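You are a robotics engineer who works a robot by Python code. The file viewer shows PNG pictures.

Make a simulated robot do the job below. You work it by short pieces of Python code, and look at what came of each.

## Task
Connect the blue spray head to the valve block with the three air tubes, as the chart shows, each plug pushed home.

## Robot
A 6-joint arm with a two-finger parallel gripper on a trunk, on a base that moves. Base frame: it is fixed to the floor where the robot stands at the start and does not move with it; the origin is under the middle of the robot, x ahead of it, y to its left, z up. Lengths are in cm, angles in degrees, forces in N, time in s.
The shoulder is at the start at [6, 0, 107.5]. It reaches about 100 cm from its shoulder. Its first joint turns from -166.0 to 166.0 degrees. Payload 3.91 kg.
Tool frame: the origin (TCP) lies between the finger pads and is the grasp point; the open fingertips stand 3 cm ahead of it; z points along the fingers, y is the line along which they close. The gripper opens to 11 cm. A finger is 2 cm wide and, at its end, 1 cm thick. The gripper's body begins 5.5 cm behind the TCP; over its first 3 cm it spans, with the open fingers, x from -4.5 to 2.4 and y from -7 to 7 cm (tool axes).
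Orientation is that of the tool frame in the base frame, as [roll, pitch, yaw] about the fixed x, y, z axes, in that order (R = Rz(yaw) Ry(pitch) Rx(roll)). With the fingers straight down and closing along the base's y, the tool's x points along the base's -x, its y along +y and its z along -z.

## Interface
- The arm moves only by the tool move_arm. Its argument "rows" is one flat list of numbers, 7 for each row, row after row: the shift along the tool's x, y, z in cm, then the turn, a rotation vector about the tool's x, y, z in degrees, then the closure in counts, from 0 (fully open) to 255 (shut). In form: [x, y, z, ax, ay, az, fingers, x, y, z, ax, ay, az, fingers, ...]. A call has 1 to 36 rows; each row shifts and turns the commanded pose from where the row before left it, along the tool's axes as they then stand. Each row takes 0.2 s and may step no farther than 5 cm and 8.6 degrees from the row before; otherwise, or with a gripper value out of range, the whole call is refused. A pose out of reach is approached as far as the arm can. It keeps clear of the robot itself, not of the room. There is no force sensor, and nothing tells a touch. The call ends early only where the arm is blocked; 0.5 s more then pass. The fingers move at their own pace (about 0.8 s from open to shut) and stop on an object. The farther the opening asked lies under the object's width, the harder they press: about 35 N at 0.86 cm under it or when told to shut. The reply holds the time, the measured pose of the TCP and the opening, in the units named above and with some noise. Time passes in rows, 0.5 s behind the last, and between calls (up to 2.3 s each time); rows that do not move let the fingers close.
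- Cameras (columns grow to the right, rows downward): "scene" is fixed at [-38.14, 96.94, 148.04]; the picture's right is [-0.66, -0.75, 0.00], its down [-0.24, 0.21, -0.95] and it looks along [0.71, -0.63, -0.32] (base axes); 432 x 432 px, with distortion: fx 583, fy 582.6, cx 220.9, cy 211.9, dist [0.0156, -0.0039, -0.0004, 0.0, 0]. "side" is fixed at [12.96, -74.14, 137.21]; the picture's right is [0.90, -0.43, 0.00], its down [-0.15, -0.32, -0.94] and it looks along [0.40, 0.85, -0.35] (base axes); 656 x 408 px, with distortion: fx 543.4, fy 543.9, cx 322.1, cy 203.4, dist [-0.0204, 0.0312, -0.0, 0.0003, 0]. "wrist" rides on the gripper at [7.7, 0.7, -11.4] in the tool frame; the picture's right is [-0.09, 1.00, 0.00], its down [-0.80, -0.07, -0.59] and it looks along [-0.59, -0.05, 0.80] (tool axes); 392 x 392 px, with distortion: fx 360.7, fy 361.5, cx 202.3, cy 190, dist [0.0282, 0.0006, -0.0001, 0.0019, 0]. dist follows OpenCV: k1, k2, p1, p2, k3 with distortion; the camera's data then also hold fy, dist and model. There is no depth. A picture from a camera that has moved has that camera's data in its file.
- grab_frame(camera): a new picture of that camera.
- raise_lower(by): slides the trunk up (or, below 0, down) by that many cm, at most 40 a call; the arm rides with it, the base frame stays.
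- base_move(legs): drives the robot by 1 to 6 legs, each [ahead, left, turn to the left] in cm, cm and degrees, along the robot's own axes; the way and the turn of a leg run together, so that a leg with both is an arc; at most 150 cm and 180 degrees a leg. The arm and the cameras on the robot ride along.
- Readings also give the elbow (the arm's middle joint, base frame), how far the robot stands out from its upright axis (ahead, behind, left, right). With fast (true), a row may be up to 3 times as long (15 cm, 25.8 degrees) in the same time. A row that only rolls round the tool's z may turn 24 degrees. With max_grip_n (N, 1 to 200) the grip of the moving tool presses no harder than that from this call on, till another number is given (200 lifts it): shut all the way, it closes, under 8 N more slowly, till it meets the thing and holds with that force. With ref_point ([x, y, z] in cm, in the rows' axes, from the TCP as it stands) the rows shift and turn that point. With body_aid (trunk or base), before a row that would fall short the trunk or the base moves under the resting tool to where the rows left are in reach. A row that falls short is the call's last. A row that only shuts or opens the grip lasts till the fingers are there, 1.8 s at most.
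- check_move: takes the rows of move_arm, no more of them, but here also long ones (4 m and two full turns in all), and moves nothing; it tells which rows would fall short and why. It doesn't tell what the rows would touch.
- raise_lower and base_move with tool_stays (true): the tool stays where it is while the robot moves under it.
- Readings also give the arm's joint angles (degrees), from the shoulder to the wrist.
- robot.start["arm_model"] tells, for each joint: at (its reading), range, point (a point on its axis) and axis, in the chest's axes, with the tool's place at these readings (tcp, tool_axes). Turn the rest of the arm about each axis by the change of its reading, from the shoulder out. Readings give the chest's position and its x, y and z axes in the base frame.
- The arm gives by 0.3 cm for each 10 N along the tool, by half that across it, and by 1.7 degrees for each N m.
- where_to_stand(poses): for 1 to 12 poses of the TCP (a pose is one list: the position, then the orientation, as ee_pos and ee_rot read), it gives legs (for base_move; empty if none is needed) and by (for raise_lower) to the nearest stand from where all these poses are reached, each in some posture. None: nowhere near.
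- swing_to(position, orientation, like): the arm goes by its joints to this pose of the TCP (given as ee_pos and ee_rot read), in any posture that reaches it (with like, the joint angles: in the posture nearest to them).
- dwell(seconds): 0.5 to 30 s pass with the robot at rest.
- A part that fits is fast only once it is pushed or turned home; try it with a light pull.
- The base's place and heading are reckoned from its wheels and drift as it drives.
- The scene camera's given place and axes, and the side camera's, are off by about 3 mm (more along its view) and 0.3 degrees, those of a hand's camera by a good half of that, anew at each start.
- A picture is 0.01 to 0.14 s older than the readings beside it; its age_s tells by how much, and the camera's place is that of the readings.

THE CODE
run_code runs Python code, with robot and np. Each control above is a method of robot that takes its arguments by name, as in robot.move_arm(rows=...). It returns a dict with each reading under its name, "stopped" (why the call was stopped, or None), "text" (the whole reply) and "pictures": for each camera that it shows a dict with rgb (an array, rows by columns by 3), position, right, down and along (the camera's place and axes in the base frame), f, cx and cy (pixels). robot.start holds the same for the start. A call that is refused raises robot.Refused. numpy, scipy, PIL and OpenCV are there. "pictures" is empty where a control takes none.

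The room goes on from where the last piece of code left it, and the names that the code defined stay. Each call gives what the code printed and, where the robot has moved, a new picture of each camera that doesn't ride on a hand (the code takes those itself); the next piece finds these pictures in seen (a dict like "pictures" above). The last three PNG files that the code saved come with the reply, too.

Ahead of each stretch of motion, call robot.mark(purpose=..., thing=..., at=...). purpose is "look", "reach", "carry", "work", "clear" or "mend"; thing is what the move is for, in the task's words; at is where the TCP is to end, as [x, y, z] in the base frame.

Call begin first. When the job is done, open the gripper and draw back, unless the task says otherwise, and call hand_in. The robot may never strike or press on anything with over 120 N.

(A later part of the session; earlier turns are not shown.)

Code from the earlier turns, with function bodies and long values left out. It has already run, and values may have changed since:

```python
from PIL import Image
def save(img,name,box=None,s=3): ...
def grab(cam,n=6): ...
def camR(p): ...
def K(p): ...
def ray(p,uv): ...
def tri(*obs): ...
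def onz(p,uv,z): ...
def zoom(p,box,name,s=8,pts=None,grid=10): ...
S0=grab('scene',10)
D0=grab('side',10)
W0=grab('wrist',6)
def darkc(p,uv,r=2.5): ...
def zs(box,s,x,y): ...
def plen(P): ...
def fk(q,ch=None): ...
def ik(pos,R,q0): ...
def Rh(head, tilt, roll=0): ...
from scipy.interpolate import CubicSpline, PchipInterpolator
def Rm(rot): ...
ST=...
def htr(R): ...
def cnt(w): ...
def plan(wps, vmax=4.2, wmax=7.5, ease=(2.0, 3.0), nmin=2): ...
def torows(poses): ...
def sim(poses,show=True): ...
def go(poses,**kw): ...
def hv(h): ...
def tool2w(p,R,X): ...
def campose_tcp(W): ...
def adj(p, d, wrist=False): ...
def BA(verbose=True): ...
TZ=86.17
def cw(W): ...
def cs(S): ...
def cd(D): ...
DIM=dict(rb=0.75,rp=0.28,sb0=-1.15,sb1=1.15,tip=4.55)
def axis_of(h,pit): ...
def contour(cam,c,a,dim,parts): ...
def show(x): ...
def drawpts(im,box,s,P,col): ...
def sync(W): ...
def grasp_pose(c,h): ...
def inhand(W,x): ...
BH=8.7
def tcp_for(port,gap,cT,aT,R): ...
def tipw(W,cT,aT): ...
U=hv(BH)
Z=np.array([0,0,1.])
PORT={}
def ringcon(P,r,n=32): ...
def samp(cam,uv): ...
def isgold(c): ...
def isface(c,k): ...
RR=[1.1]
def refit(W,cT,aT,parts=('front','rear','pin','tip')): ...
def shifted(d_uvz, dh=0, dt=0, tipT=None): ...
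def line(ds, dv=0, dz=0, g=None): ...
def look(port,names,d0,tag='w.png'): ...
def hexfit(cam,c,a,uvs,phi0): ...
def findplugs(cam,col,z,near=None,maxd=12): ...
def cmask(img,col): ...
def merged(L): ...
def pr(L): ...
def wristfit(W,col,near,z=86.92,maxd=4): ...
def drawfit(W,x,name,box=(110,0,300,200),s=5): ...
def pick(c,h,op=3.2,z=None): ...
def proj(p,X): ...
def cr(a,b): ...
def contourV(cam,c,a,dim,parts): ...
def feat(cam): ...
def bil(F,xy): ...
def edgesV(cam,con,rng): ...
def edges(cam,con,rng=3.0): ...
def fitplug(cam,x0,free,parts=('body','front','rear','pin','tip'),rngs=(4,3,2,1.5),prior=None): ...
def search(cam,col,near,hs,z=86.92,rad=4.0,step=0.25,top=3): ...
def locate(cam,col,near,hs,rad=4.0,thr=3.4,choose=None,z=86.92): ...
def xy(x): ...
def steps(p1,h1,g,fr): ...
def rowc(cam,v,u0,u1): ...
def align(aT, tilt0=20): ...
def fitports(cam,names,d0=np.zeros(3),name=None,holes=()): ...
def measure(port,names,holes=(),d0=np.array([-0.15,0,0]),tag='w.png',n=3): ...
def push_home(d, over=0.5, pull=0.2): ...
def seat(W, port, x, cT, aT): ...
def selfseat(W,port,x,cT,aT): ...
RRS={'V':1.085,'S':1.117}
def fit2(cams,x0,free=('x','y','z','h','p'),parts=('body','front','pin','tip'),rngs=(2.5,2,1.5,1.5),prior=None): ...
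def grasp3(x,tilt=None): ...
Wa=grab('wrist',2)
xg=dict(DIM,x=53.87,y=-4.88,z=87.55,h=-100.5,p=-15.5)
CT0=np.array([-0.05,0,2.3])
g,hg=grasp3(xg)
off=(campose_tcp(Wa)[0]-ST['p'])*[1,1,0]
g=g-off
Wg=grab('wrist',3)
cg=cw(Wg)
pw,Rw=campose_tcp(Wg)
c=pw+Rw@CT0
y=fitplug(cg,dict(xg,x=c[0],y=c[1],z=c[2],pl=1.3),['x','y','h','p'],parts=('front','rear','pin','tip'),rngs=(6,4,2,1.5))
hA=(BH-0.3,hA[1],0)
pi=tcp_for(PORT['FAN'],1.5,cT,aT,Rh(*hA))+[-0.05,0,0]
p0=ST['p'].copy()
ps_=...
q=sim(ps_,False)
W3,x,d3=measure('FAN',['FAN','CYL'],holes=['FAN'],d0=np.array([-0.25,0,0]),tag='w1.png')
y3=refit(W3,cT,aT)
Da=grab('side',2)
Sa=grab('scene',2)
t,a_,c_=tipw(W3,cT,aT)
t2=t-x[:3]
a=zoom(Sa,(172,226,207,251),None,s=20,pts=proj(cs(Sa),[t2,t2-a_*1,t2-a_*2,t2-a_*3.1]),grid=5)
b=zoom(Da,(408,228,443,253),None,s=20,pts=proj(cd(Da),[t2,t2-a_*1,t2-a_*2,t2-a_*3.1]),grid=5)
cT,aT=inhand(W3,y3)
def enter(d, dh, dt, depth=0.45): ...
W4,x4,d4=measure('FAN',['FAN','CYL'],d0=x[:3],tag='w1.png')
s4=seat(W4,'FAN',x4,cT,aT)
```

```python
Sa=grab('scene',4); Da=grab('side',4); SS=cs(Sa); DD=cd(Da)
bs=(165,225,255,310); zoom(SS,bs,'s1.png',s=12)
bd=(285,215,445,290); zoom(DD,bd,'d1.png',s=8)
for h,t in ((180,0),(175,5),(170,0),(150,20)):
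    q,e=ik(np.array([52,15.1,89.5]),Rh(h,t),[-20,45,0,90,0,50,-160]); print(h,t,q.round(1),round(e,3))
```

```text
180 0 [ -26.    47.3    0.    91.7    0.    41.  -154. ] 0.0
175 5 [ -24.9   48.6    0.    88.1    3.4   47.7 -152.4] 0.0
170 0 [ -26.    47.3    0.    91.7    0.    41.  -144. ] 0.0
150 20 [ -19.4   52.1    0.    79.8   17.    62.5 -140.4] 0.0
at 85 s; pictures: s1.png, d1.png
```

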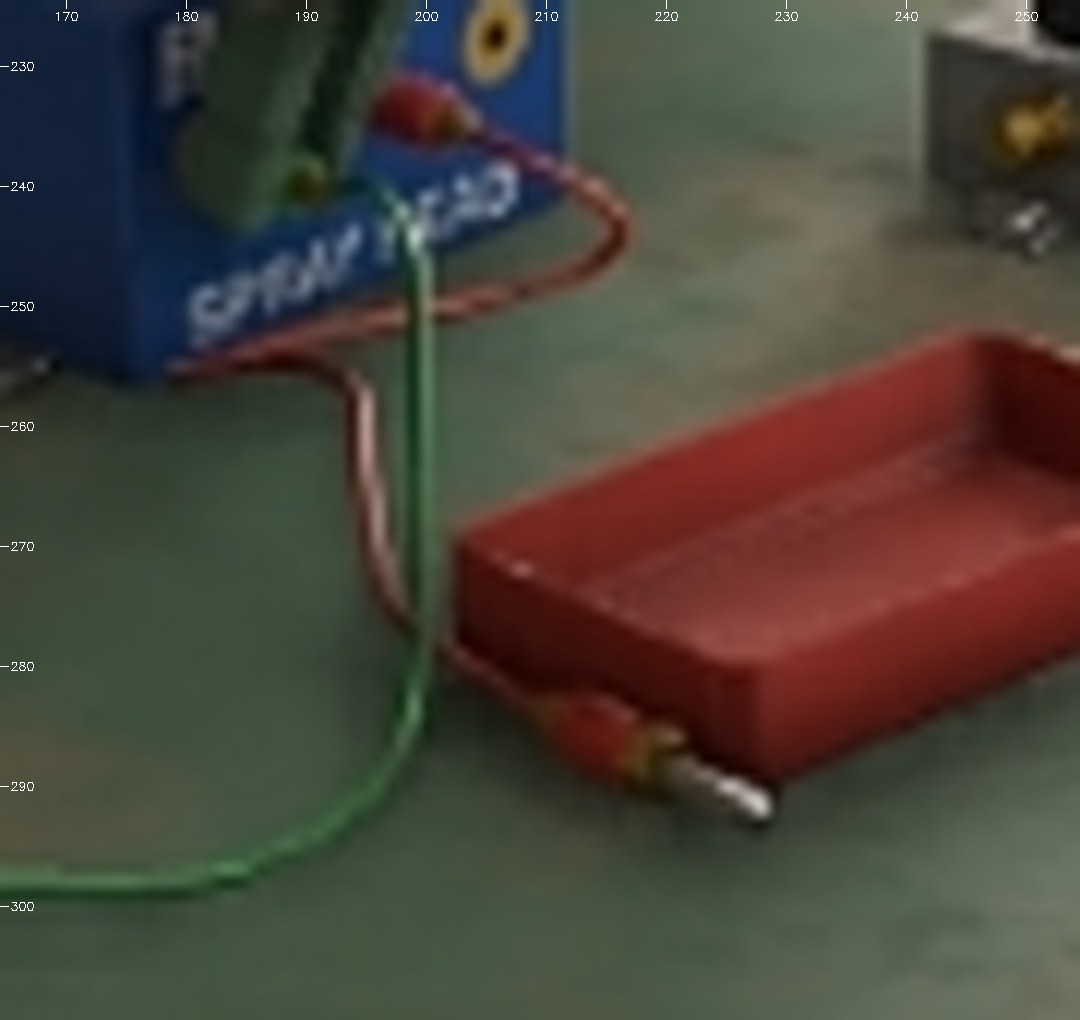

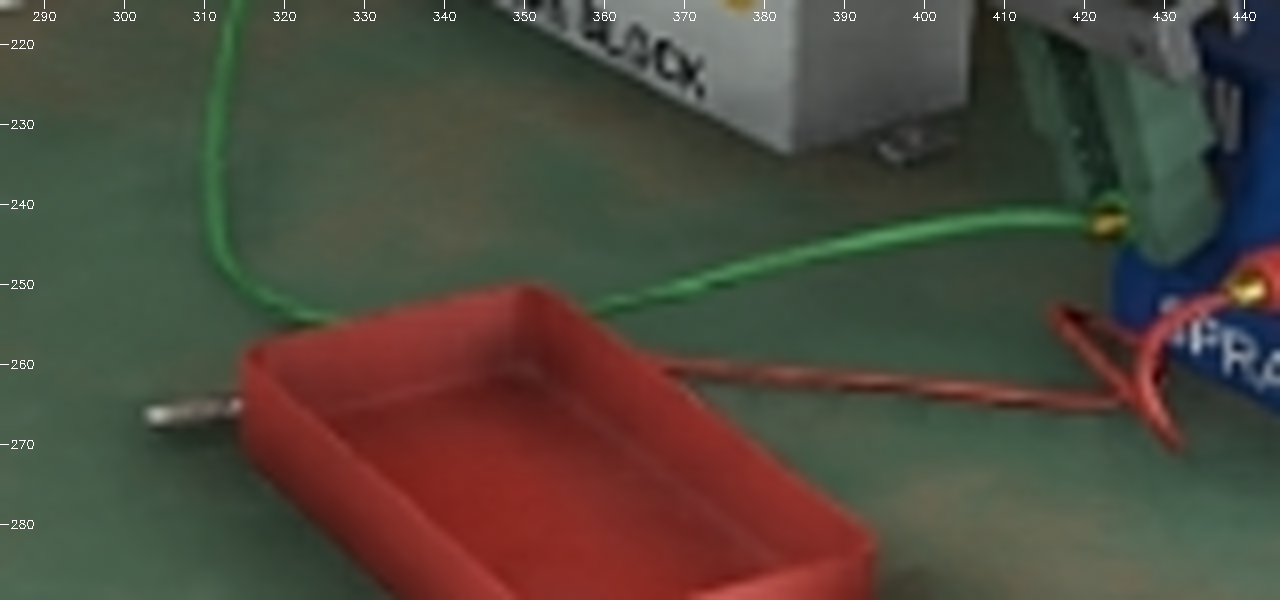

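```python
tp,e=tri((SS,(228.2,291.8)),(DD,(303.2,266.5))); print(tp.round(2),e)
bc=onz(SS,(214.3,286),86.92); d=tp-bc; hR=np.degrees(np.arctan2(d[1],d[0]))%360; print(bc.round(2),hR,np.linalg.norm(d))
print('tray corner',onz(SS,(227.5,290),TZ).round(2),onz(DD,(315.5,270),TZ).round(2),'green',[onz(SS,q,86.45).round(1) for q in [(198,285),(192,293),(183,297.7)]])
p0=ST['p'].copy(); Rr=ST['R']; o=cnt(3.0); o2=cnt(2.0)
pre=np.array([tp[0]+0.6,tp[1]+0.1,92.8])
robot.mark(purpose='mend',thing='red tube: take the second plug by its pin to draw it off the tray',at=[round(pre[0],1),round(pre[1],1),89.3])
g_=ST['g']; ST['g']=o
ps_=plan([(p0-1.7*U+3.6*Z,(10,21,0),o),((67,10,100),(45,15,0),o),((57,14.5,98.5),(135,4,0),o2),(pre,(hR,0,0),o2)],vmax=4.2,wmax=8.3)
ST['g']=g_; q=sim(ps_,False); print(len(ps_),np.abs(np.diff(q,axis=0)).max(0).round(0),q[-1].round(0))
r=go([(p0,Rr,o)]+ps_)
Wa=grab('wrist',3); zoom(Wa,(60,0,350,230),'w1.png',s=4,grid=20); print(campose_tcp(Wa)[0].round(2))
```

```text
[51.45 15.25 87.  ] [array([0.13, 0.21]), array([ 0.15, -0.24])]
[56.06 15.51 86.92] 183.2596415780631 4.624630365207919
tray corner [53.55 13.6  86.17] [53.64 14.19 86.17] green [array([59.8, 17.4, 86.4]), array([57.5, 21.1, 86.4]), array([57. , 24.1, 86.4])]
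25 [ 1.  4.  0.  2.  4.  3. 10.] [ -26.   43.    0.   92.    0.   45. -157.]
stopped None t 92.3 cmd [52.05 15.35 92.8 ] [-176.74   -0.      0.  ] meas [51.81, 15.48, 92.75] [-1.768e+02  2.000e-01  1.000e-01] open 2.04 q [-26.3, 43.2, 0.0, 91.6, 0.0, 45.3, -156.9] chest [0.11, 0.16, 107.36]
[51.87 15.36 92.69]
at 92 s; pictures: scene, side, w1.png
```

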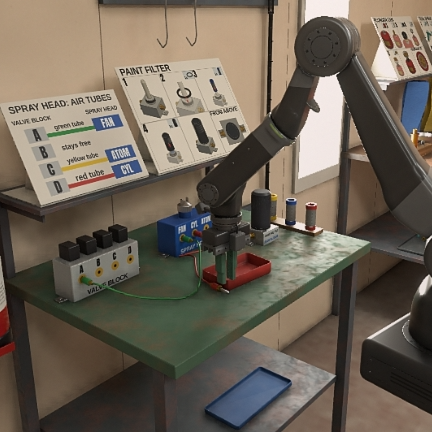

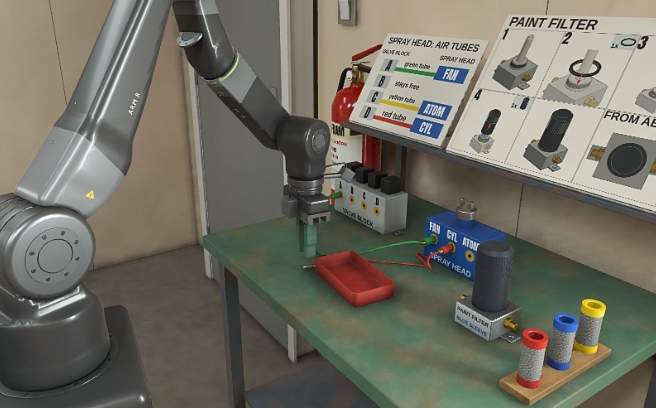

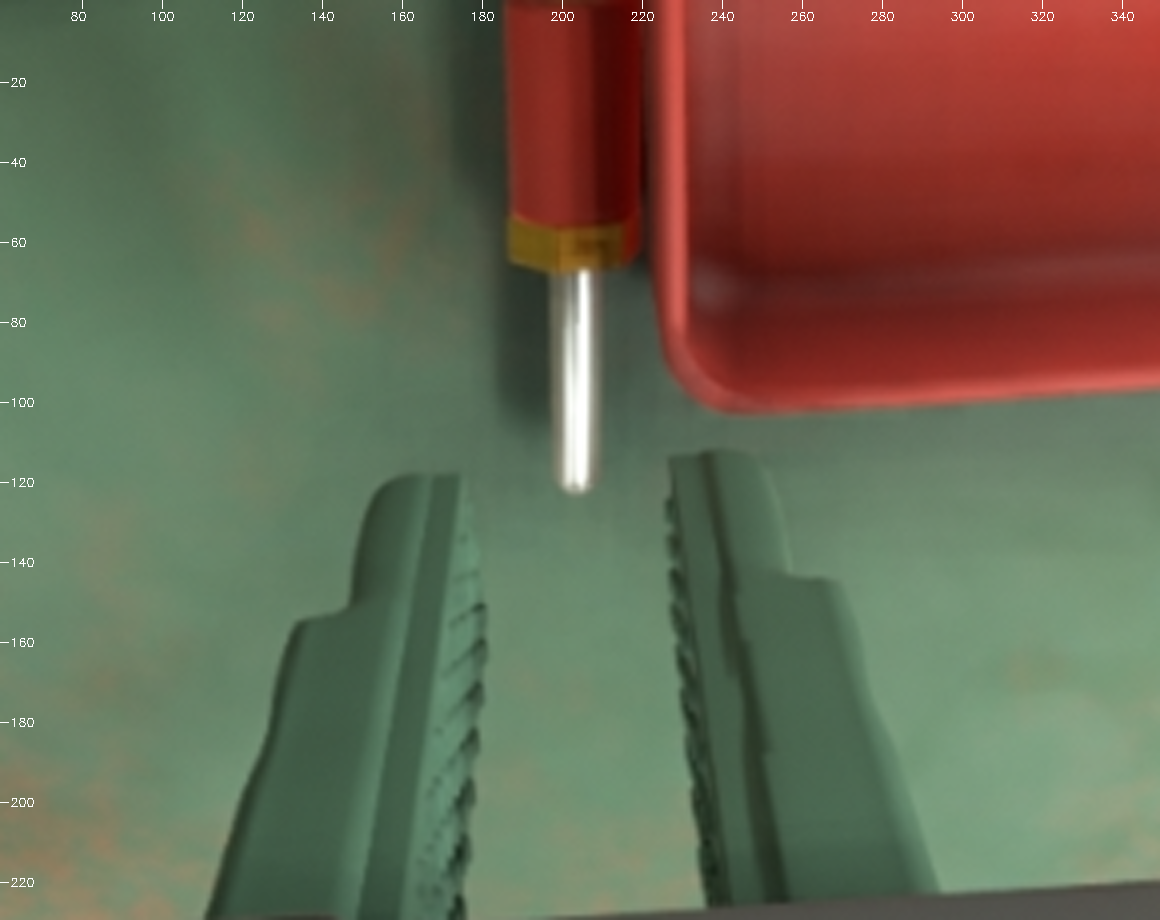

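```python
ca=cw(Wa); pw=campose_tcp(Wa)[0]
x0=fitplug(ca,dict(x=56.1,y=15.4,z=86.92,h=181,p=0),['x','y','h'],parts=('front','pin','tip'),rngs=(5,3,2)); show(x0)
tipP=xy(x0)+4.75*hv(x0['h']); rim=onz(ca,(246,102.8),89.15); print('tip',tipP.round(2),'rim',rim.round(2),onz(ca,(300,99.7),89.15).round(2))
_htr=htr
def htr_near(R,h):
    a=_htr(R); a[0]+=360*np.round((h-a[0])/360); return a
def steps(p1,h1,g,fr):
    p0=ST['p']; h1=np.array(h1,float); h0=htr_near(ST['R'],h1[0])
    return [(p0+(p1-p0)*f,Rh(*(h0+(h1-h0)*f)),g) for f in fr]
def plan(wps,vmax=4.2,wmax=7.5,ease=(2.0,3.0),nmin=2):
    P=np.array([np.r_[ST['p'],htr_near(ST['R'],wps[0][1][0]),ST['g']]]+[np.r_[p,h,g] for p,h,g in wps],float)
    d=np.maximum(np.linalg.norm(np.diff(P[:,:3],axis=0),axis=1)/vmax,np.linalg.norm(np.diff(P[:,3:6],axis=0),axis=1)/wmax)
    s=np.r_[0,np.cumsum(np.maximum(d,1e-3))]; sp=PchipInterpolator(s,P,axis=0)
    ss=np.linspace(0,s[-1],1500); Q=sp(ss)
    dd=np.maximum(np.linalg.norm(np.diff(Q[:,:3],axis=0),axis=1)/vmax,np.linalg.norm(np.diff(Q[:,3:6],axis=0),axis=1)/wmax)
    L=np.r_[0,np.cumsum(dd+1e-9)]; n=nmin
    while True:
        t=np.arange(n)+0.5; v=np.minimum(1,np.minimum(t/ease[0] if ease[0] else 1,(n-t)/ease[1] if ease[1] else 1))*np.ones(n)
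        if v.sum()>=L[-1]: break
        n+=1
    Qs=sp(np.interp(np.cumsum(v)/v.sum()*L[-1],L,ss)); Qs[-1]=P[-1]
    return [(q[:3],Rh(*q[3:6]),q[6]) for q in Qs]
off=(pw-ST['p'])*[1,1,0]
gx=rim[0]-1.0-0.3; s_pin=(gx-x0['x'])/hv(x0['h'])[0]; g=np.r_[(xy(x0)+s_pin*hv(x0['h']))[:2],TZ+3.2]-off; print(g,s_pin)
robot.mark(purpose='mend',thing='red tube: draw the second plug off the tray by its pin',at=[50.3,21.2,89.4])
ps_=steps(g,(x0['h'],0,0),ST['g'],[0.25,0.65,0.92,1.0]); ps_.append((g,Rh(x0['h'],0),255)); r=go(ps_)
if 0.3<r['opening']<0.8:
    hN=150; cN=np.array([53.4,19.3,0]); gN=np.r_[(cN+s_pin*hv(hN))[:2],TZ+3.22]-off
    r=go(plan([(g+[-0.3,1.8,0.35],(174,0,0),255),(gN,(hN,0,0),255)],vmax=2.0,wmax=7,ease=(1.5,2)))
Wb=grab('wrist',2); zoom(Wb,(0,0,392,230),'w1.png',s=3,grid=20); Sa=grab('scene',1); zoom(Sa,(165,235,265,320),'s1.png',s=10)
```

```text
{'rb': 0.755, 'rp': 0.3, 'sb0': -1.07, 'sb1': 1.07, 'tip': 4.75, 'x': 55.8, 'y': 15.219, 'z': 86.92, 'h': 177.558, 'p': 0.0, 'rms': 1.231, 'med': 0.986}
tip [51.05 15.42  0.  ] rim [53.13 13.45 89.15] [53.18 11.13 89.15]
[52.00875483 15.37568723 89.37      ] 3.9751490983526288
stopped None t 94.2 cmd [52.01 15.38 89.37] [177.56  -0.     0.  ] meas [51.84, 15.55, 89.38] [1.772e+02 2.000e-01 1.000e-01] open 0.47 q [-26.4, 47.0, 0.0, 92.1, 0.1, 41.2, -150.9] chest [0.11, 0.16, 107.36]
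stopped None t 96.1 cmd [50.14 21.27 89.39] [150.  -0.   0.] meas [49.91, 21.35, 89.38] [ 1.497e+02 -3.000e-01  1.000e-01] open 0.47 q [-33.7, 47.3, 0.0, 91.5, -0.5, 41.1, -115.6] chest [0.1, 0.17, 107.36]
at 97 s; pictures: scene, side, w1.png, s1.png
```

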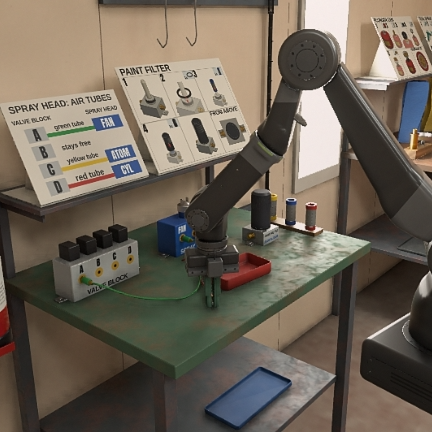

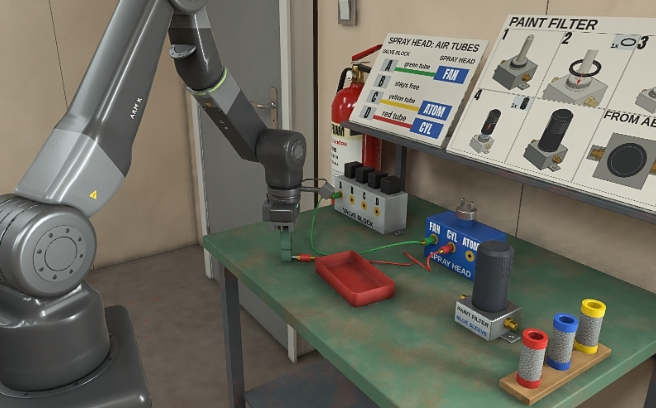

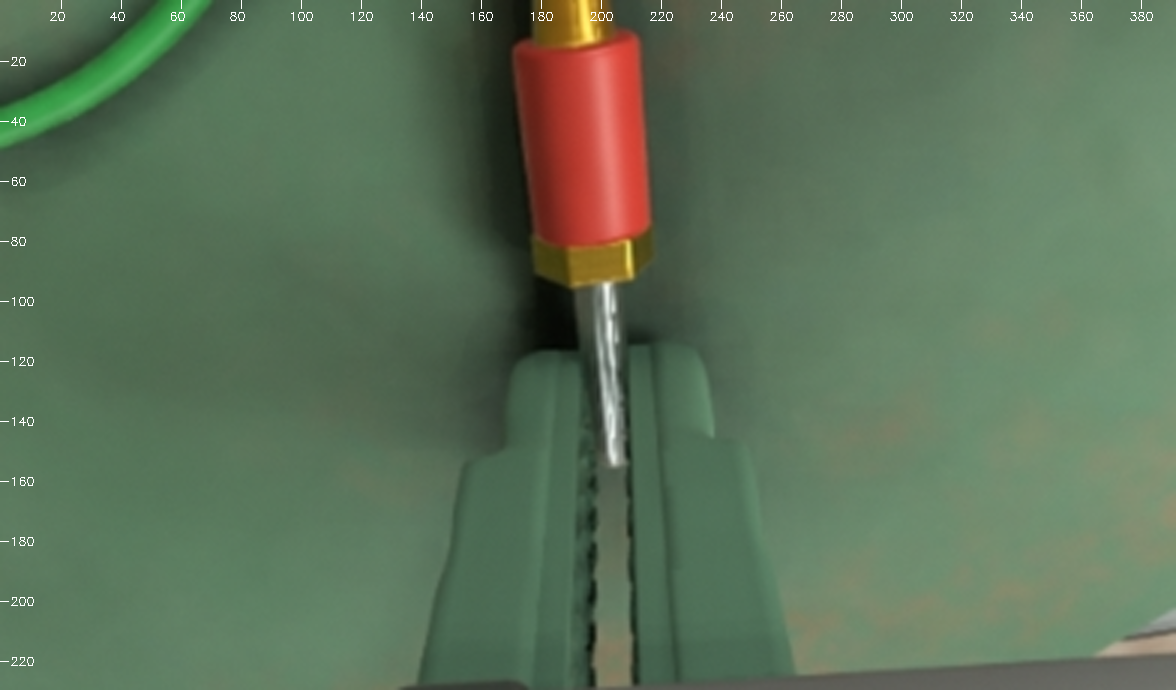

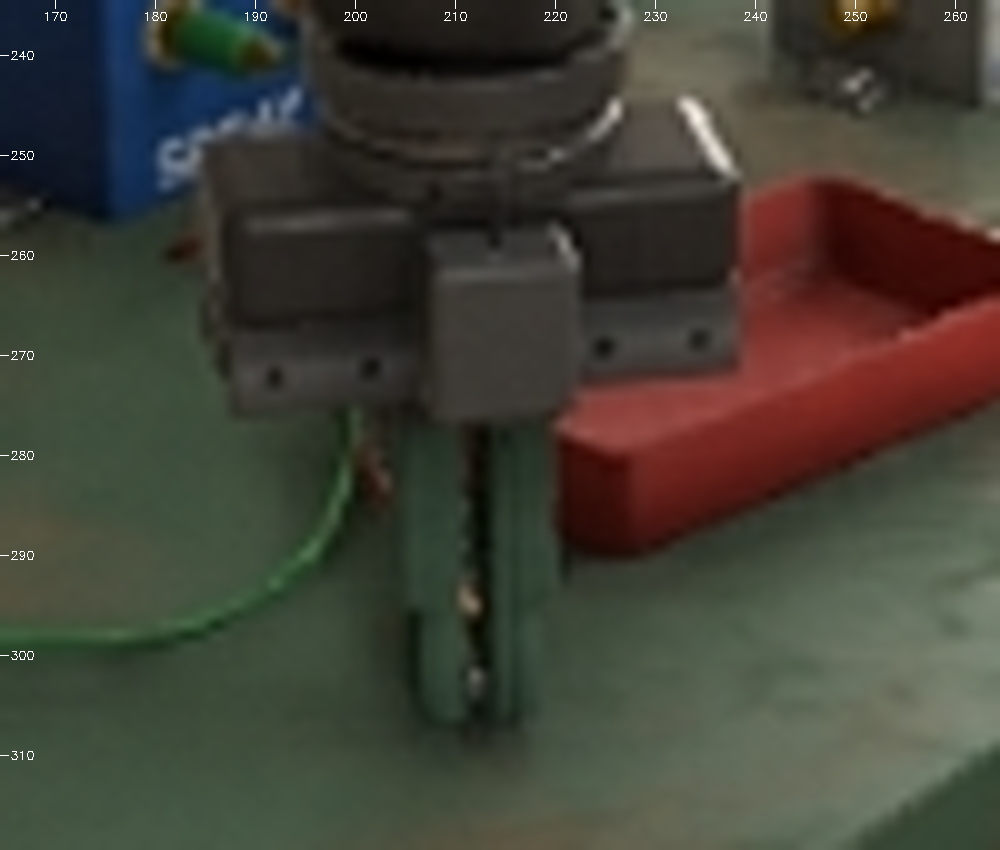

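```python
cb=cw(Wb); x0=fitplug(cb,dict(x=53.3,y=19.4,z=86.92,h=151,p=0),['x','y','h'],parts=('body','front'),rngs=(8,5,3,2)); show(x0)
off=(campose_tcp(Wb)[0]-ST['p'])*[1,1,0]; print(off)
g=grasp_pose(xy(x0),x0['h'])-off; o=cnt(3.4)
robot.mark(purpose='mend',thing='red tube: regrip the second plug by its body',at=g.round(1).tolist())
ps_=[(ST['p'].copy(),ST['R'],o)]+[(p+[0,0,dz],R,gg) for (p,R,gg),dz in zip(steps(g,(x0['h'],20,0),o,[0.2,0.55,0.85,1.0]),(0.2,0.3,0.15,0))]
r=go(ps_)
Wa=grab('wrist',1); x1=locate(cw(Wa),'red',xy(x0),np.arange(-15,16,5)+x0['h'],rad=2.0,thr=3.0)
if x1 and x1['med']<0.7:
    off=(campose_tcp(Wa)[0]-ST['p'])*[1,1,0]; g2=grasp_pose(xy(x1),x1['h'])-off; print('corr',(g2-g).round(2),x1['h']-x0['h'])
    if np.linalg.norm(g2-g)>0.3 or abs(x1['h']-x0['h'])>4: ps_=steps(g2,(x1['h'],20,0),o,[1.0] if abs(x1['h']-x0['h'])<8 else [0.5,1.0])
    else: ps_=[]
    last=ps_[-1] if ps_ else (ST['p'],ST['R'],o)
    r=go(ps_+[(last[0],last[1],255)])
Wg=grab('wrist',3); cg=cw(Wg); pw,Rw=campose_tcp(Wg); print(pw.round(2),htr(Rw).round(2))
y=locate(cg,'red',xy(x1 or x0),np.arange(-10,11,5)+htr(Rw)[0],rad=1.5,thr=2.5)
zc=86.92+(pw[2]-(ST['p'][2]-0.04))
y=fitplug(cg,dict(x=y['x'],y=y['y'],z=zc,h=y['h'],p=0,pl=1.3),['x','y','h','p'],parts=('front','rear','pin','tip'),rngs=(4,3,2,1.5)); show(y)
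drawfit(Wg,y,'w2.png',(130,80,280,230),7); print(inhand(Wg,y))
```

```text
{'rb': 0.755, 'rp': 0.3, 'sb0': -1.07, 'sb1': 1.07, 'tip': 4.75, 'x': 53.516, 'y': 19.365, 'z': 86.92, 'h': 149.674, 'p': 0.0, 'rms': 0.321, 'med': 0.293}
[-0.05783896  0.12410782  0.        ]
stopped None t 99.0 cmd [54.37 18.78 89.44] [149.67  20.     0.  ] meas [54.07, 18.81, 89.33] [149.7  20.1   0. ] open 3.38 q [-22.1, 54.3, 0.0, 74.3, 17.4, 64.9, -137.0] chest [0.14, 0.16, 107.36]
[([53.77, 19.12, 86.92], 154.67448713968096, 5.41), ([55.27, 18.62, 86.92], 159.67448713968096, 1.96), ([54.02, 17.62, 86.92], 139.67448713968096, 1.64)]
{'rb': 0.755, 'rp': 0.3, 'sb0': -1.07, 'sb1': 1.07, 'tip': 4.75, 'x': 53.714, 'y': 19.079, 'z': 86.92, 'h': 154.671, 'p': 0.0, 'rms': 0.858, 'med': 0.441}
corr [ 0.31 -0.08  0.  ] 4.99695953941108
stopped None t 100.0 cmd [54.68 18.7  89.44] [154.67  20.     0.  ] meas [54.46, 18.64, 89.47] [154.57  20.2    0.19] open 1.34 q [-22.2, 55.0, 0.0, 73.0, 16.0, 66.7, -140.5] chest [0.15, 0.16, 107.36]
[54.73 18.67 89.3 ] [1.5448e+02 2.0070e+01 1.0000e-01]
[([53.96, 19.08, 86.92], 154.48222629048837, 5.42), ([55.21, 18.33, 86.92], 154.48222629048837, 2.12), ([52.46, 19.58, 86.92], 154.48222629048837, 1.68)]
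{'rb': 0.755, 'rp': 0.3, 'sb0': -1.07, 'sb1': 1.07, 'tip': 4.75, 'x': 53.796, 'y': 19.055, 'z': 86.92, 'h': 155.155, 'p': 0.0, 'rms': 1.05, 'med': 0.6}
{'rb': 0.755, 'rp': 0.3, 'sb0': -1.07, 'sb1': 1.07, 'tip': 4.75, 'x': 53.698, 'y': 19.101, 'z': 86.824, 'h': 155.072, 'p': 0.617, 'pl': 1.3, 'rms': 0.725, 'med': 0.46}
(array([-0.19616927,  0.04991202,  2.71219433]), array([-0.94283493,  0.01031533,  0.33310042]))
at 100 s; pictures: scene, side, w2.png
```

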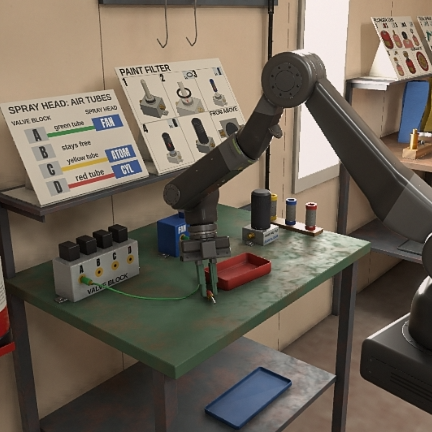

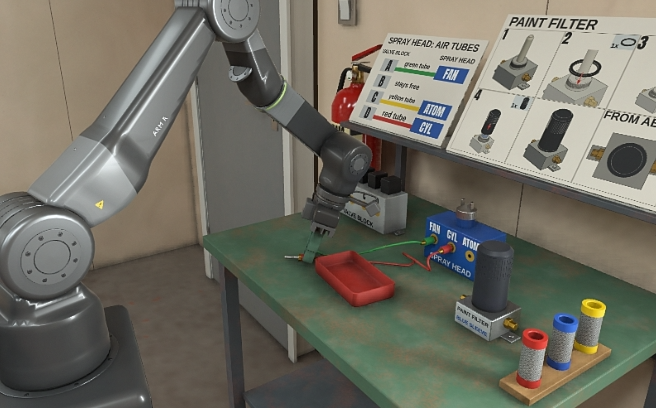

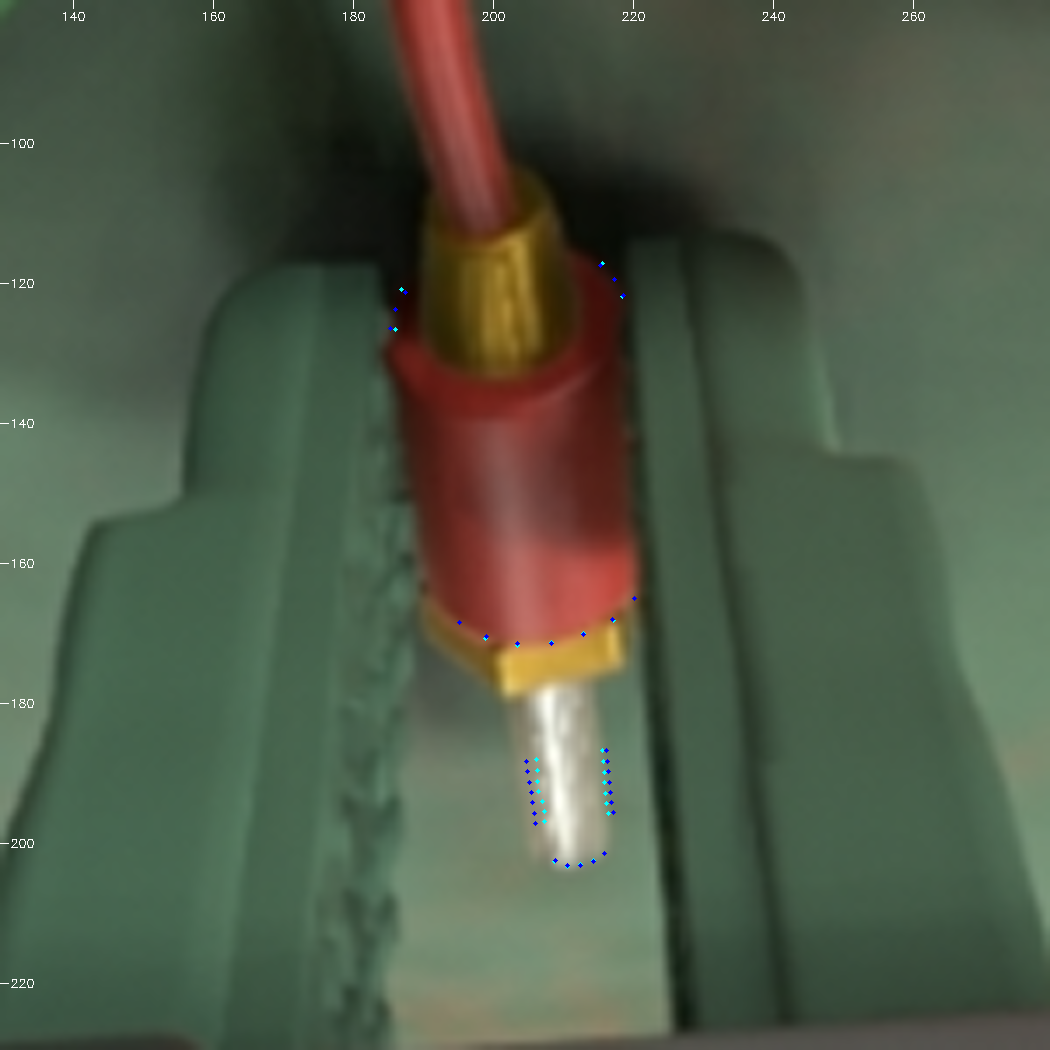

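```python
cT,aT=inhand(Wg,y); cT[1]=0.01; aT=np.array([-np.cos(np.radians(19.8)),0,np.sin(np.radians(19.8))]); hA=(BH,19.9,0)
pi=tcp_for(PORT['D'],1.5,cT,aT,Rh(*hA))+[0.05,0,0]
robot.mark(purpose='carry',thing='red tube, second plug to D',at=pi.round(1).tolist())
p0=ST['p'].copy()
ps_=plan([(p0+[0.5,0.2,3.2],(148,20,0),255),((59.5,21,95.2),(85,20,0),255),((65,24.3,94.3),(22,20,0),255),(pi,hA,255)],vmax=3.4,wmax=8.3,ease=(2,3.5))
q=sim(ps_,False); print(len(ps_),np.abs(np.diff(q,axis=0)).max(0).round(0))
r=go(ps_)
RR[0]=RRS['V']
W3,x,d3=measure('D',['C','D'],holes=['D'],d0=np.array([-0.2,0,0]),tag='w1.png')
y3=refit(W3,cT,aT); print(inhand(W3,y3),cT,aT)
Da=grab('side',2); Sa=grab('scene',2)
def crosscheck(W,x,port,cT,aT,Sa,Da):
    t,a_,c_=tipw(W,cT,aT); t2=t-x[:3]; P=[t2,t2-a_*1,t2-a_*2,t2-a_*3.1]
    u,v=proj(cs(Sa),PORT[port])[0].astype(int); a=zoom(Sa,(u-10,v-11,u+25,v+14),None,s=20,pts=proj(cs(Sa),P),grid=5)
    u,v=proj(cd(Da),PORT[port])[0].astype(int); b=zoom(Da,(u-25,v-11,u+10,v+14),None,s=20,pts=proj(cd(Da),P),grid=5)
    Image.fromarray(np.hstack([a,b])).save('b.png')
crosscheck(W3,x,'D',cT,aT,Sa,Da)
zoom(Sa,(60,200,300,340),'s1.png',s=5)
```

```text
21 [ 1.  2.  0.  2.  6.  3. 13.]
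stopped None t 105.4 cmd [67.63 25.31 93.45] [ 8.7 19.9  0. ] meas [67.53, 25.29, 93.38] [ 8.36 19.9  -0.38] open 1.34 q [-30.2, 54.3, 0.0, 71.4, -12.8, 36.4, 30.9] chest [0.15, 0.21, 107.36]
ports shift u,v,z [-0.107 -0.008 -0.005] roll 0.08 n 45 rms 0.12
port - tip [1.337 0.037 0.13 ] plug head,pitch [8.36 0.14]
{'rb': 0.755, 'rp': 0.3, 'sb0': -1.07, 'sb1': 1.07, 'tip': 4.75, 'x': 68.702, 'y': 25.467, 'z': 90.824, 'h': 8.757, 'p': 0.389, 'pl': 1.3, 'rms': 0.48, 'med': 0.445}
(array([-1.63662712e-01,  1.79768114e-03,  2.70045619e+00]), array([-0.94235398,  0.00689948,  0.33454651])) [-0.19616927  0.01        2.71219433] [-0.94088077  0.          0.33873792]
at 106 s; pictures: scene, side, w1.png, b.png, s1.png
```

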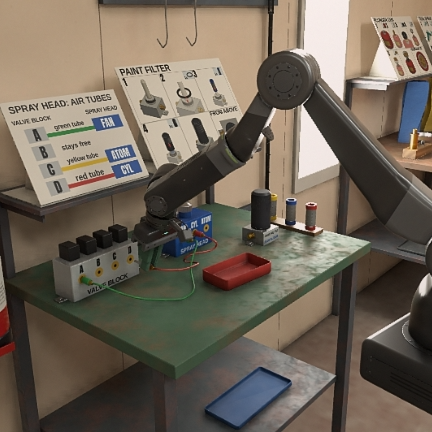

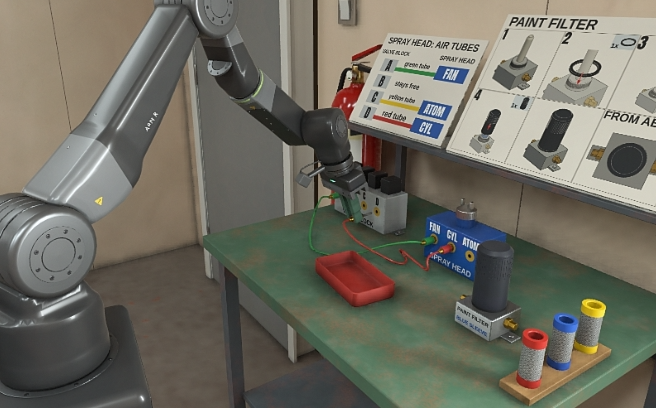

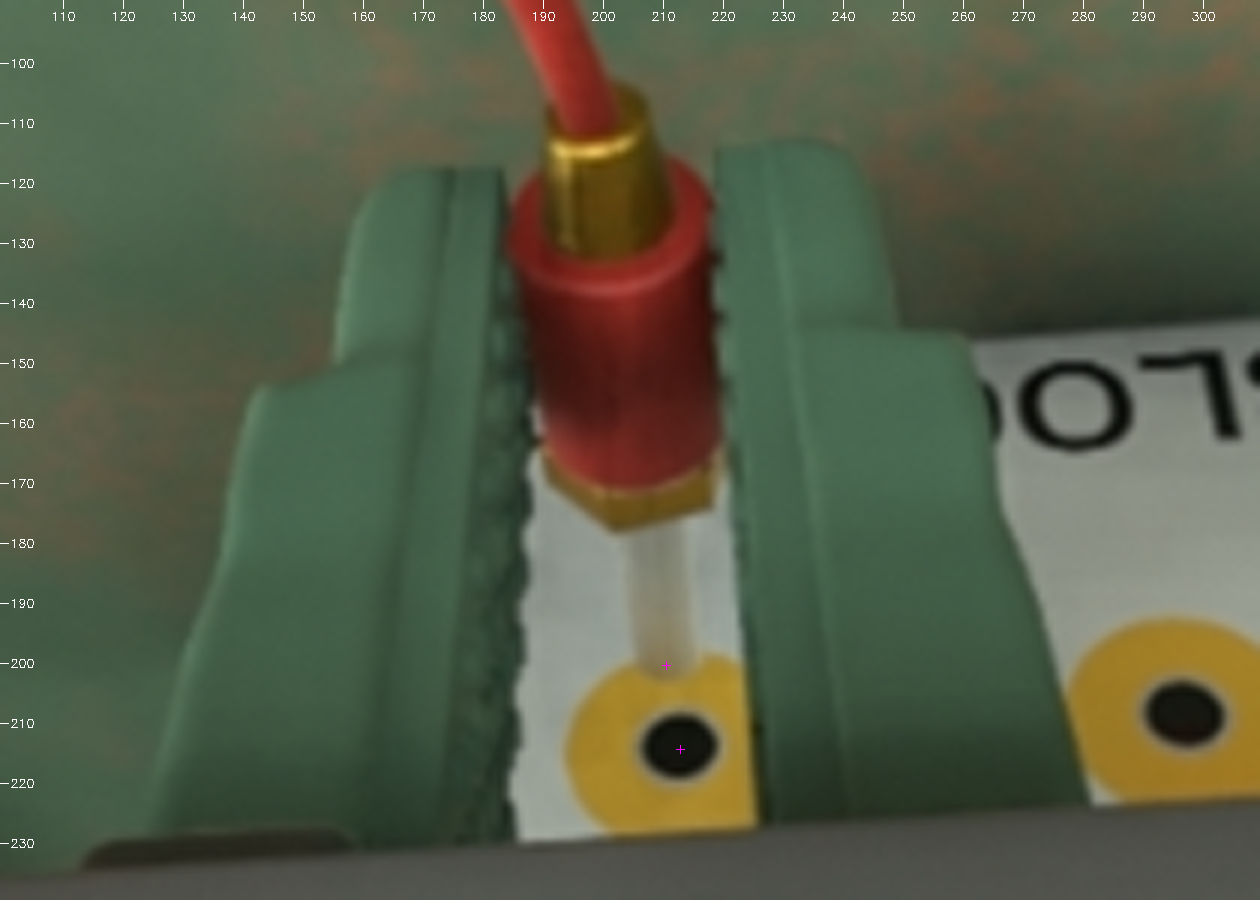

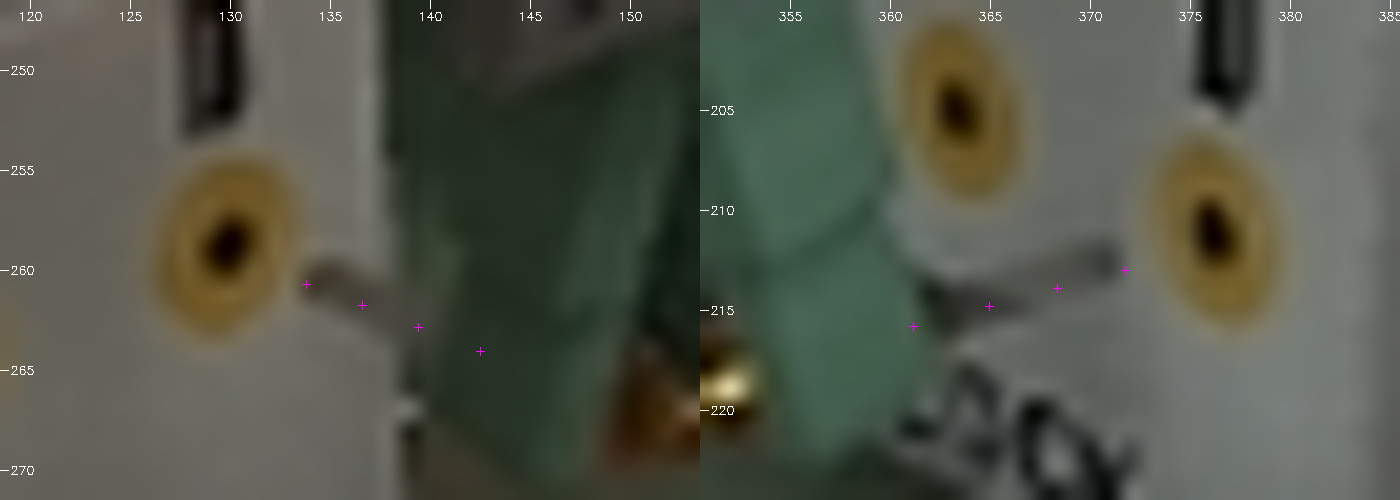

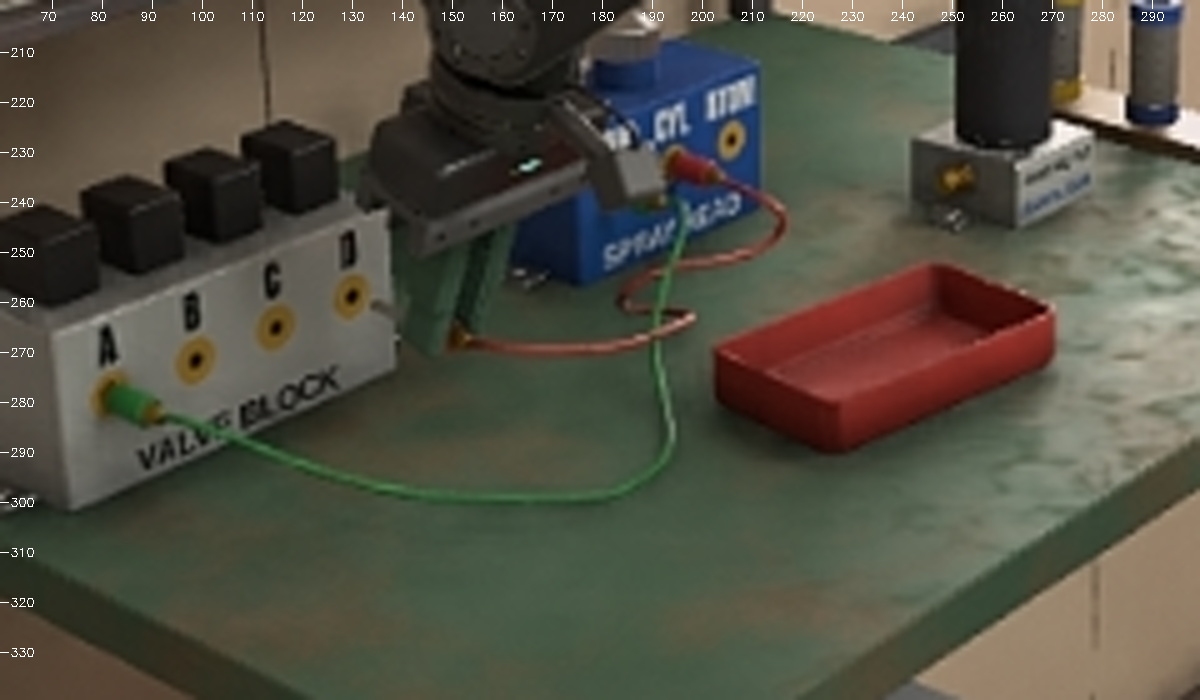

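```python
cT,aT=inhand(W3,y3)
robot.mark(purpose='carry',thing='red tube, second plug to D',at=(ST['p']+1.9*U).round(1).tolist())
r=enter((1.45,0.03,0.04),0.1,-0.1)
W4,x4,d4=measure('D',['C','D'],d0=x[:3],tag='w1.png'); s4=seat(W4,'D',x4,cT,aT); print('depth',s4)
if 0.25<s4<0.8 and abs(d4[1])<0.15:
    robot.mark(purpose='work',thing='push red plug home in D, light pull',at=(ST['p']+2.5*U).round(1).tolist())
    r=push_home([-0.45,0,0])
    W5,x5,d5=measure('D',['C','D'],d0=x4[:3],tag='w2.png'); print('depth',seat(W5,'D',x5,cT,aT))
```

```text
stopped None t 107.2 cmd [69.51 25.62 93.5 ] [ 8.8 19.8  0. ] meas [69.26, 25.68, 93.44] [ 8.3  19.8  -0.28] open 1.34 q [-29.6, 56.1, 0.0, 67.1, -11.8, 38.7, 29.2] chest [0.16, 0.19, 107.36]
ports shift u,v,z [-0.229 -0.045  0.042] roll 0.04 n 77 rms 0.06
port - tip [-0.501 -0.014  0.069] plug head,pitch [8.81 0.36]
depth 0.3917654866540108
stopped None t 109.1 cmd [71.82 25.97 93.5 ] [ 8.8 19.8  0. ] meas [71.8, 26.03, 93.49] [ 8.53 19.6  -0.19] open 1.34 q [-28.7, 58.7, 0.0, 61.0, -10.0, 42.1, 26.4] chest [0.25, 0.01, 107.45]
ports shift u,v,z [-0.185 -0.043  0.028] roll 0.03 n 59 rms 0.09
port - tip [-3.091 -0.019  0.056] plug head,pitch [8.94 0.09]
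depth 3.0120526632130447
at 109 s; pictures: scene, side, w1.png, w2.png
```

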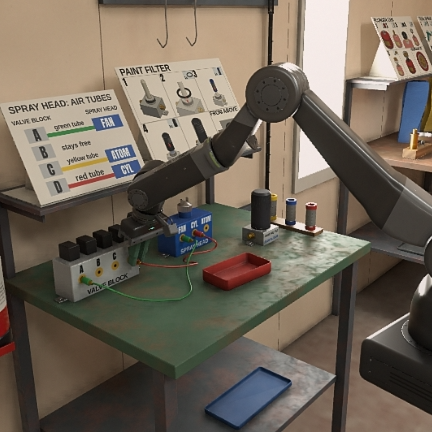

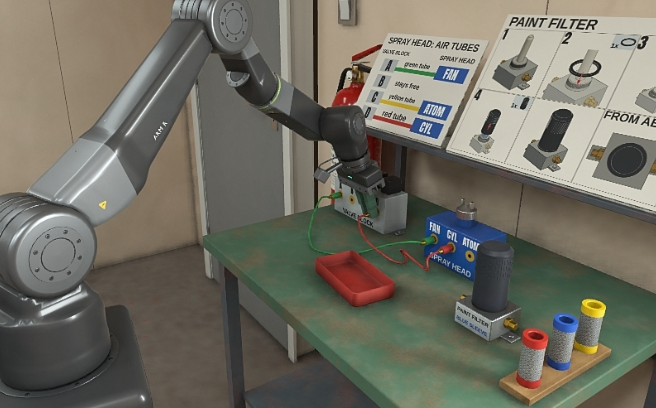

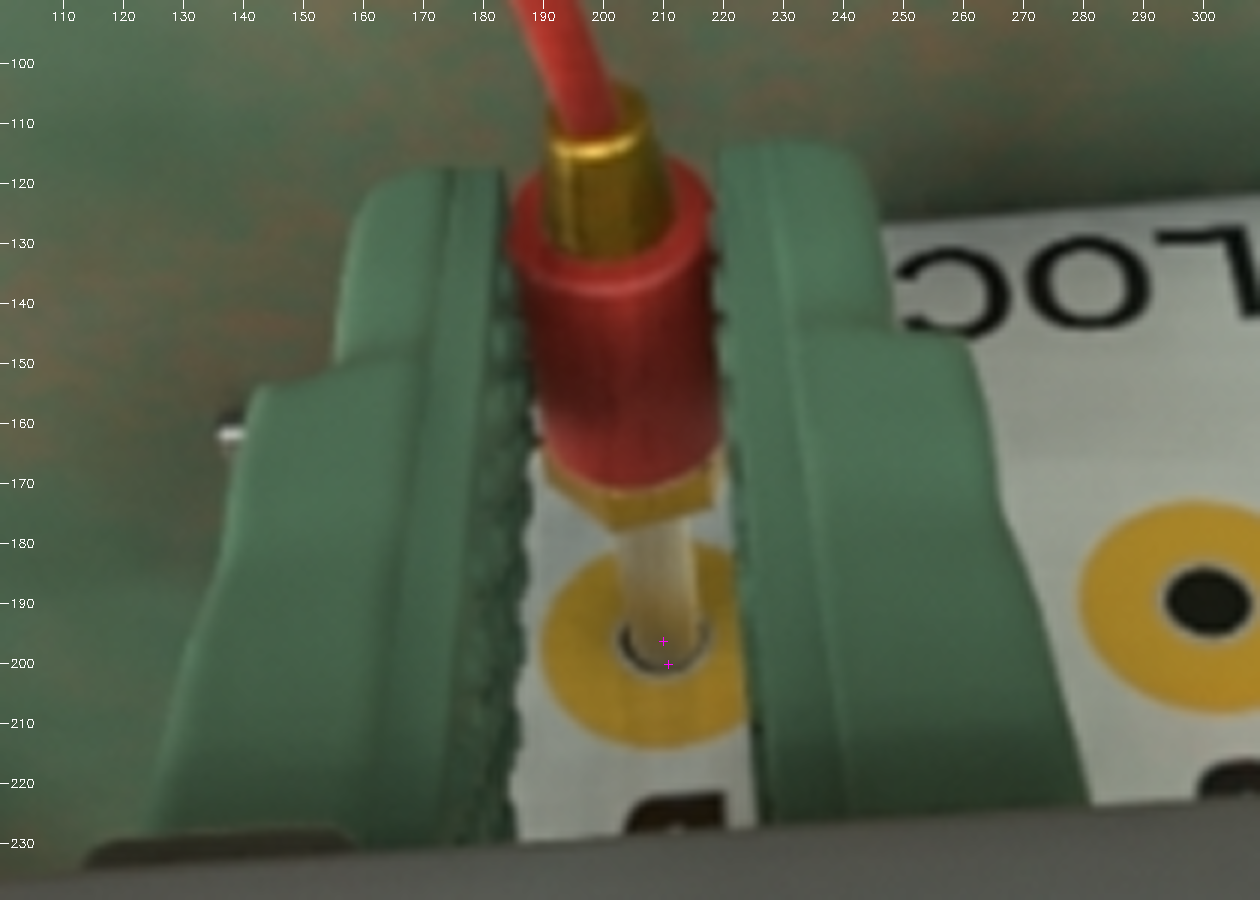

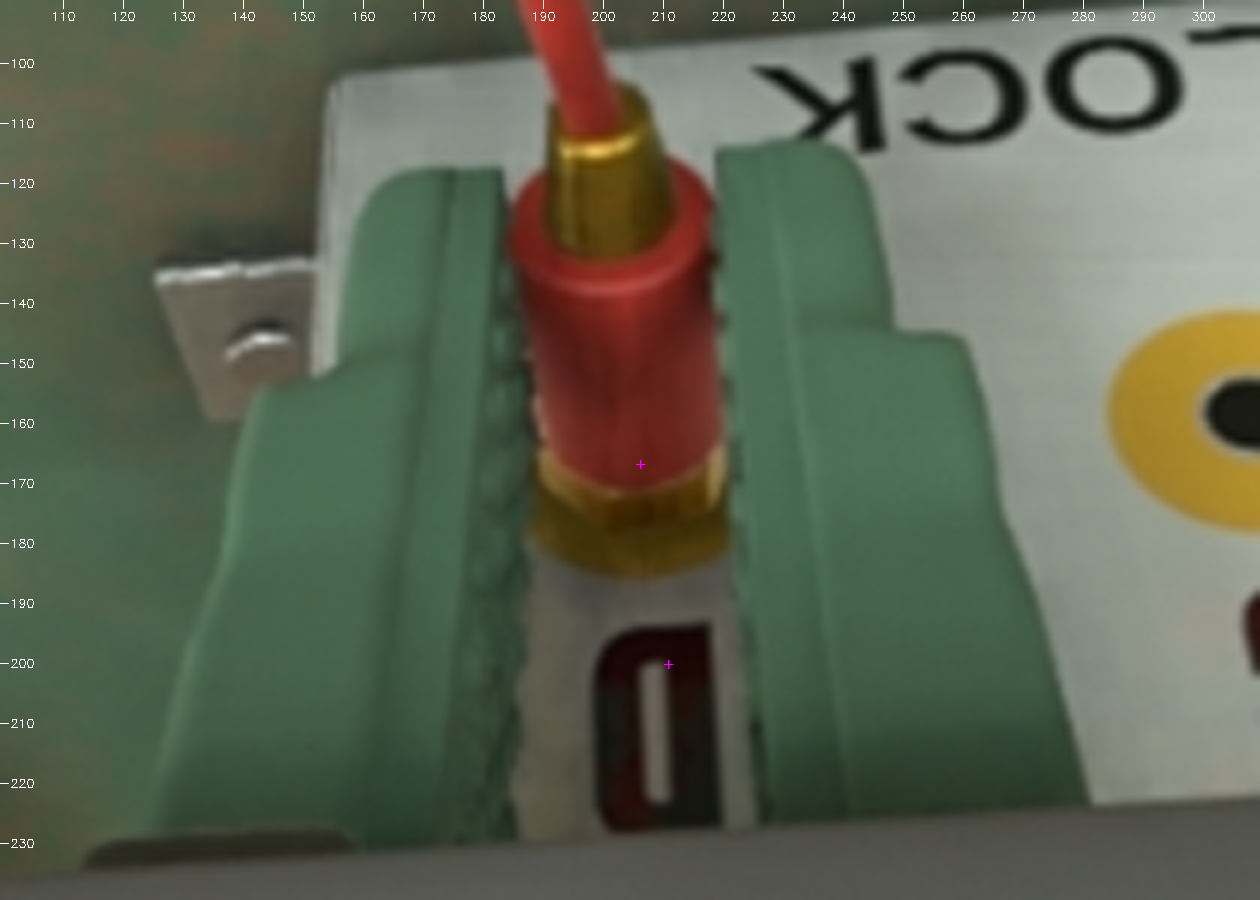

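```python
# lower shelf and legs from the start pictures
for name,uv in [('shelf near-right',(335,376)),('shelf far-right',(243,337))]:
    o_,d_=ray(cs(S0),uv); print(name,[(o_+d_*(z-o_[2])/d_[2]).round(0) for z in (30,40,50)])
print('shelf near-left',tri((cd(D0),(243,395)),(cw(W0),(234,106))))
print('leg foot',onz(cw(W0),(230,55),0).round(1),'base rim',[onz(cw(W0),q,20).round(1) for q in [(100,43),(125,35),(160,5)]])
p0=ST['p'].copy(); Rr=ST['R']; o=cnt(3.0)
tg=np.array([36,10,104.])
g_=ST['g']; ST['g']=o
ps_=plan([(p0-1.7*U+3.6*Z,(8.7,19,0),o),((62,22,103),(8.7,10,0),cnt(5)),(tg,(8.7,-12,0),0)],vmax=4.6,wmax=8)
ST['g']=g_; q=sim(ps_,False); print(len(ps_),q[-1].round(0)); print(robot.check_move(rows=torows([(p0,Rr,o)]+ps_))['text'])
robot.mark(purpose='look',thing='the fallen yellow tube',at=tg.tolist())
r=go([(p0,Rr,o)]+ps_)
Wa=grab('wrist',2); zoom(Wa,(0,0,392,250),'w1.png',s=3.5 if False else 3,grid=20)
```

```text
shelf near-right [array([ 64., -45.,  30.]), array([ 55., -33.,  40.]), array([ 47., -21.,  50.])]
shelf far-right [array([103., -39.,  30.]), array([ 91., -28.,  40.]), array([ 79., -16.,  50.])]
shelf near-left (array([43.82728281, 38.72877227, 39.86312206]), [array([ 0.08, -0.06]), array([-0.01, -0.09])])
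leg foot [41.4 40.   0. ] base rim [array([28.5, -0.9, 20. ]), array([26.9,  7.3, 20. ]), array([19.7, 19.3, 20. ])]
12 [-28.  19.   0. 107.   4.  65.  17.]
every row is in reach
stopped None t 115.0 cmd [ 36.  10. 104.] [  8.7 -12.    0. ] meas [35.83, 10.07, 104.03] [  8.54 -11.9   -0.2 ] open 10.78 q [-28.0, 18.8, 0.0, 107.4, 4.2, 65.0, 17.3] chest [0.04, 0.04, 107.54]
at 115 s; pictures: scene, side, w1.png
```

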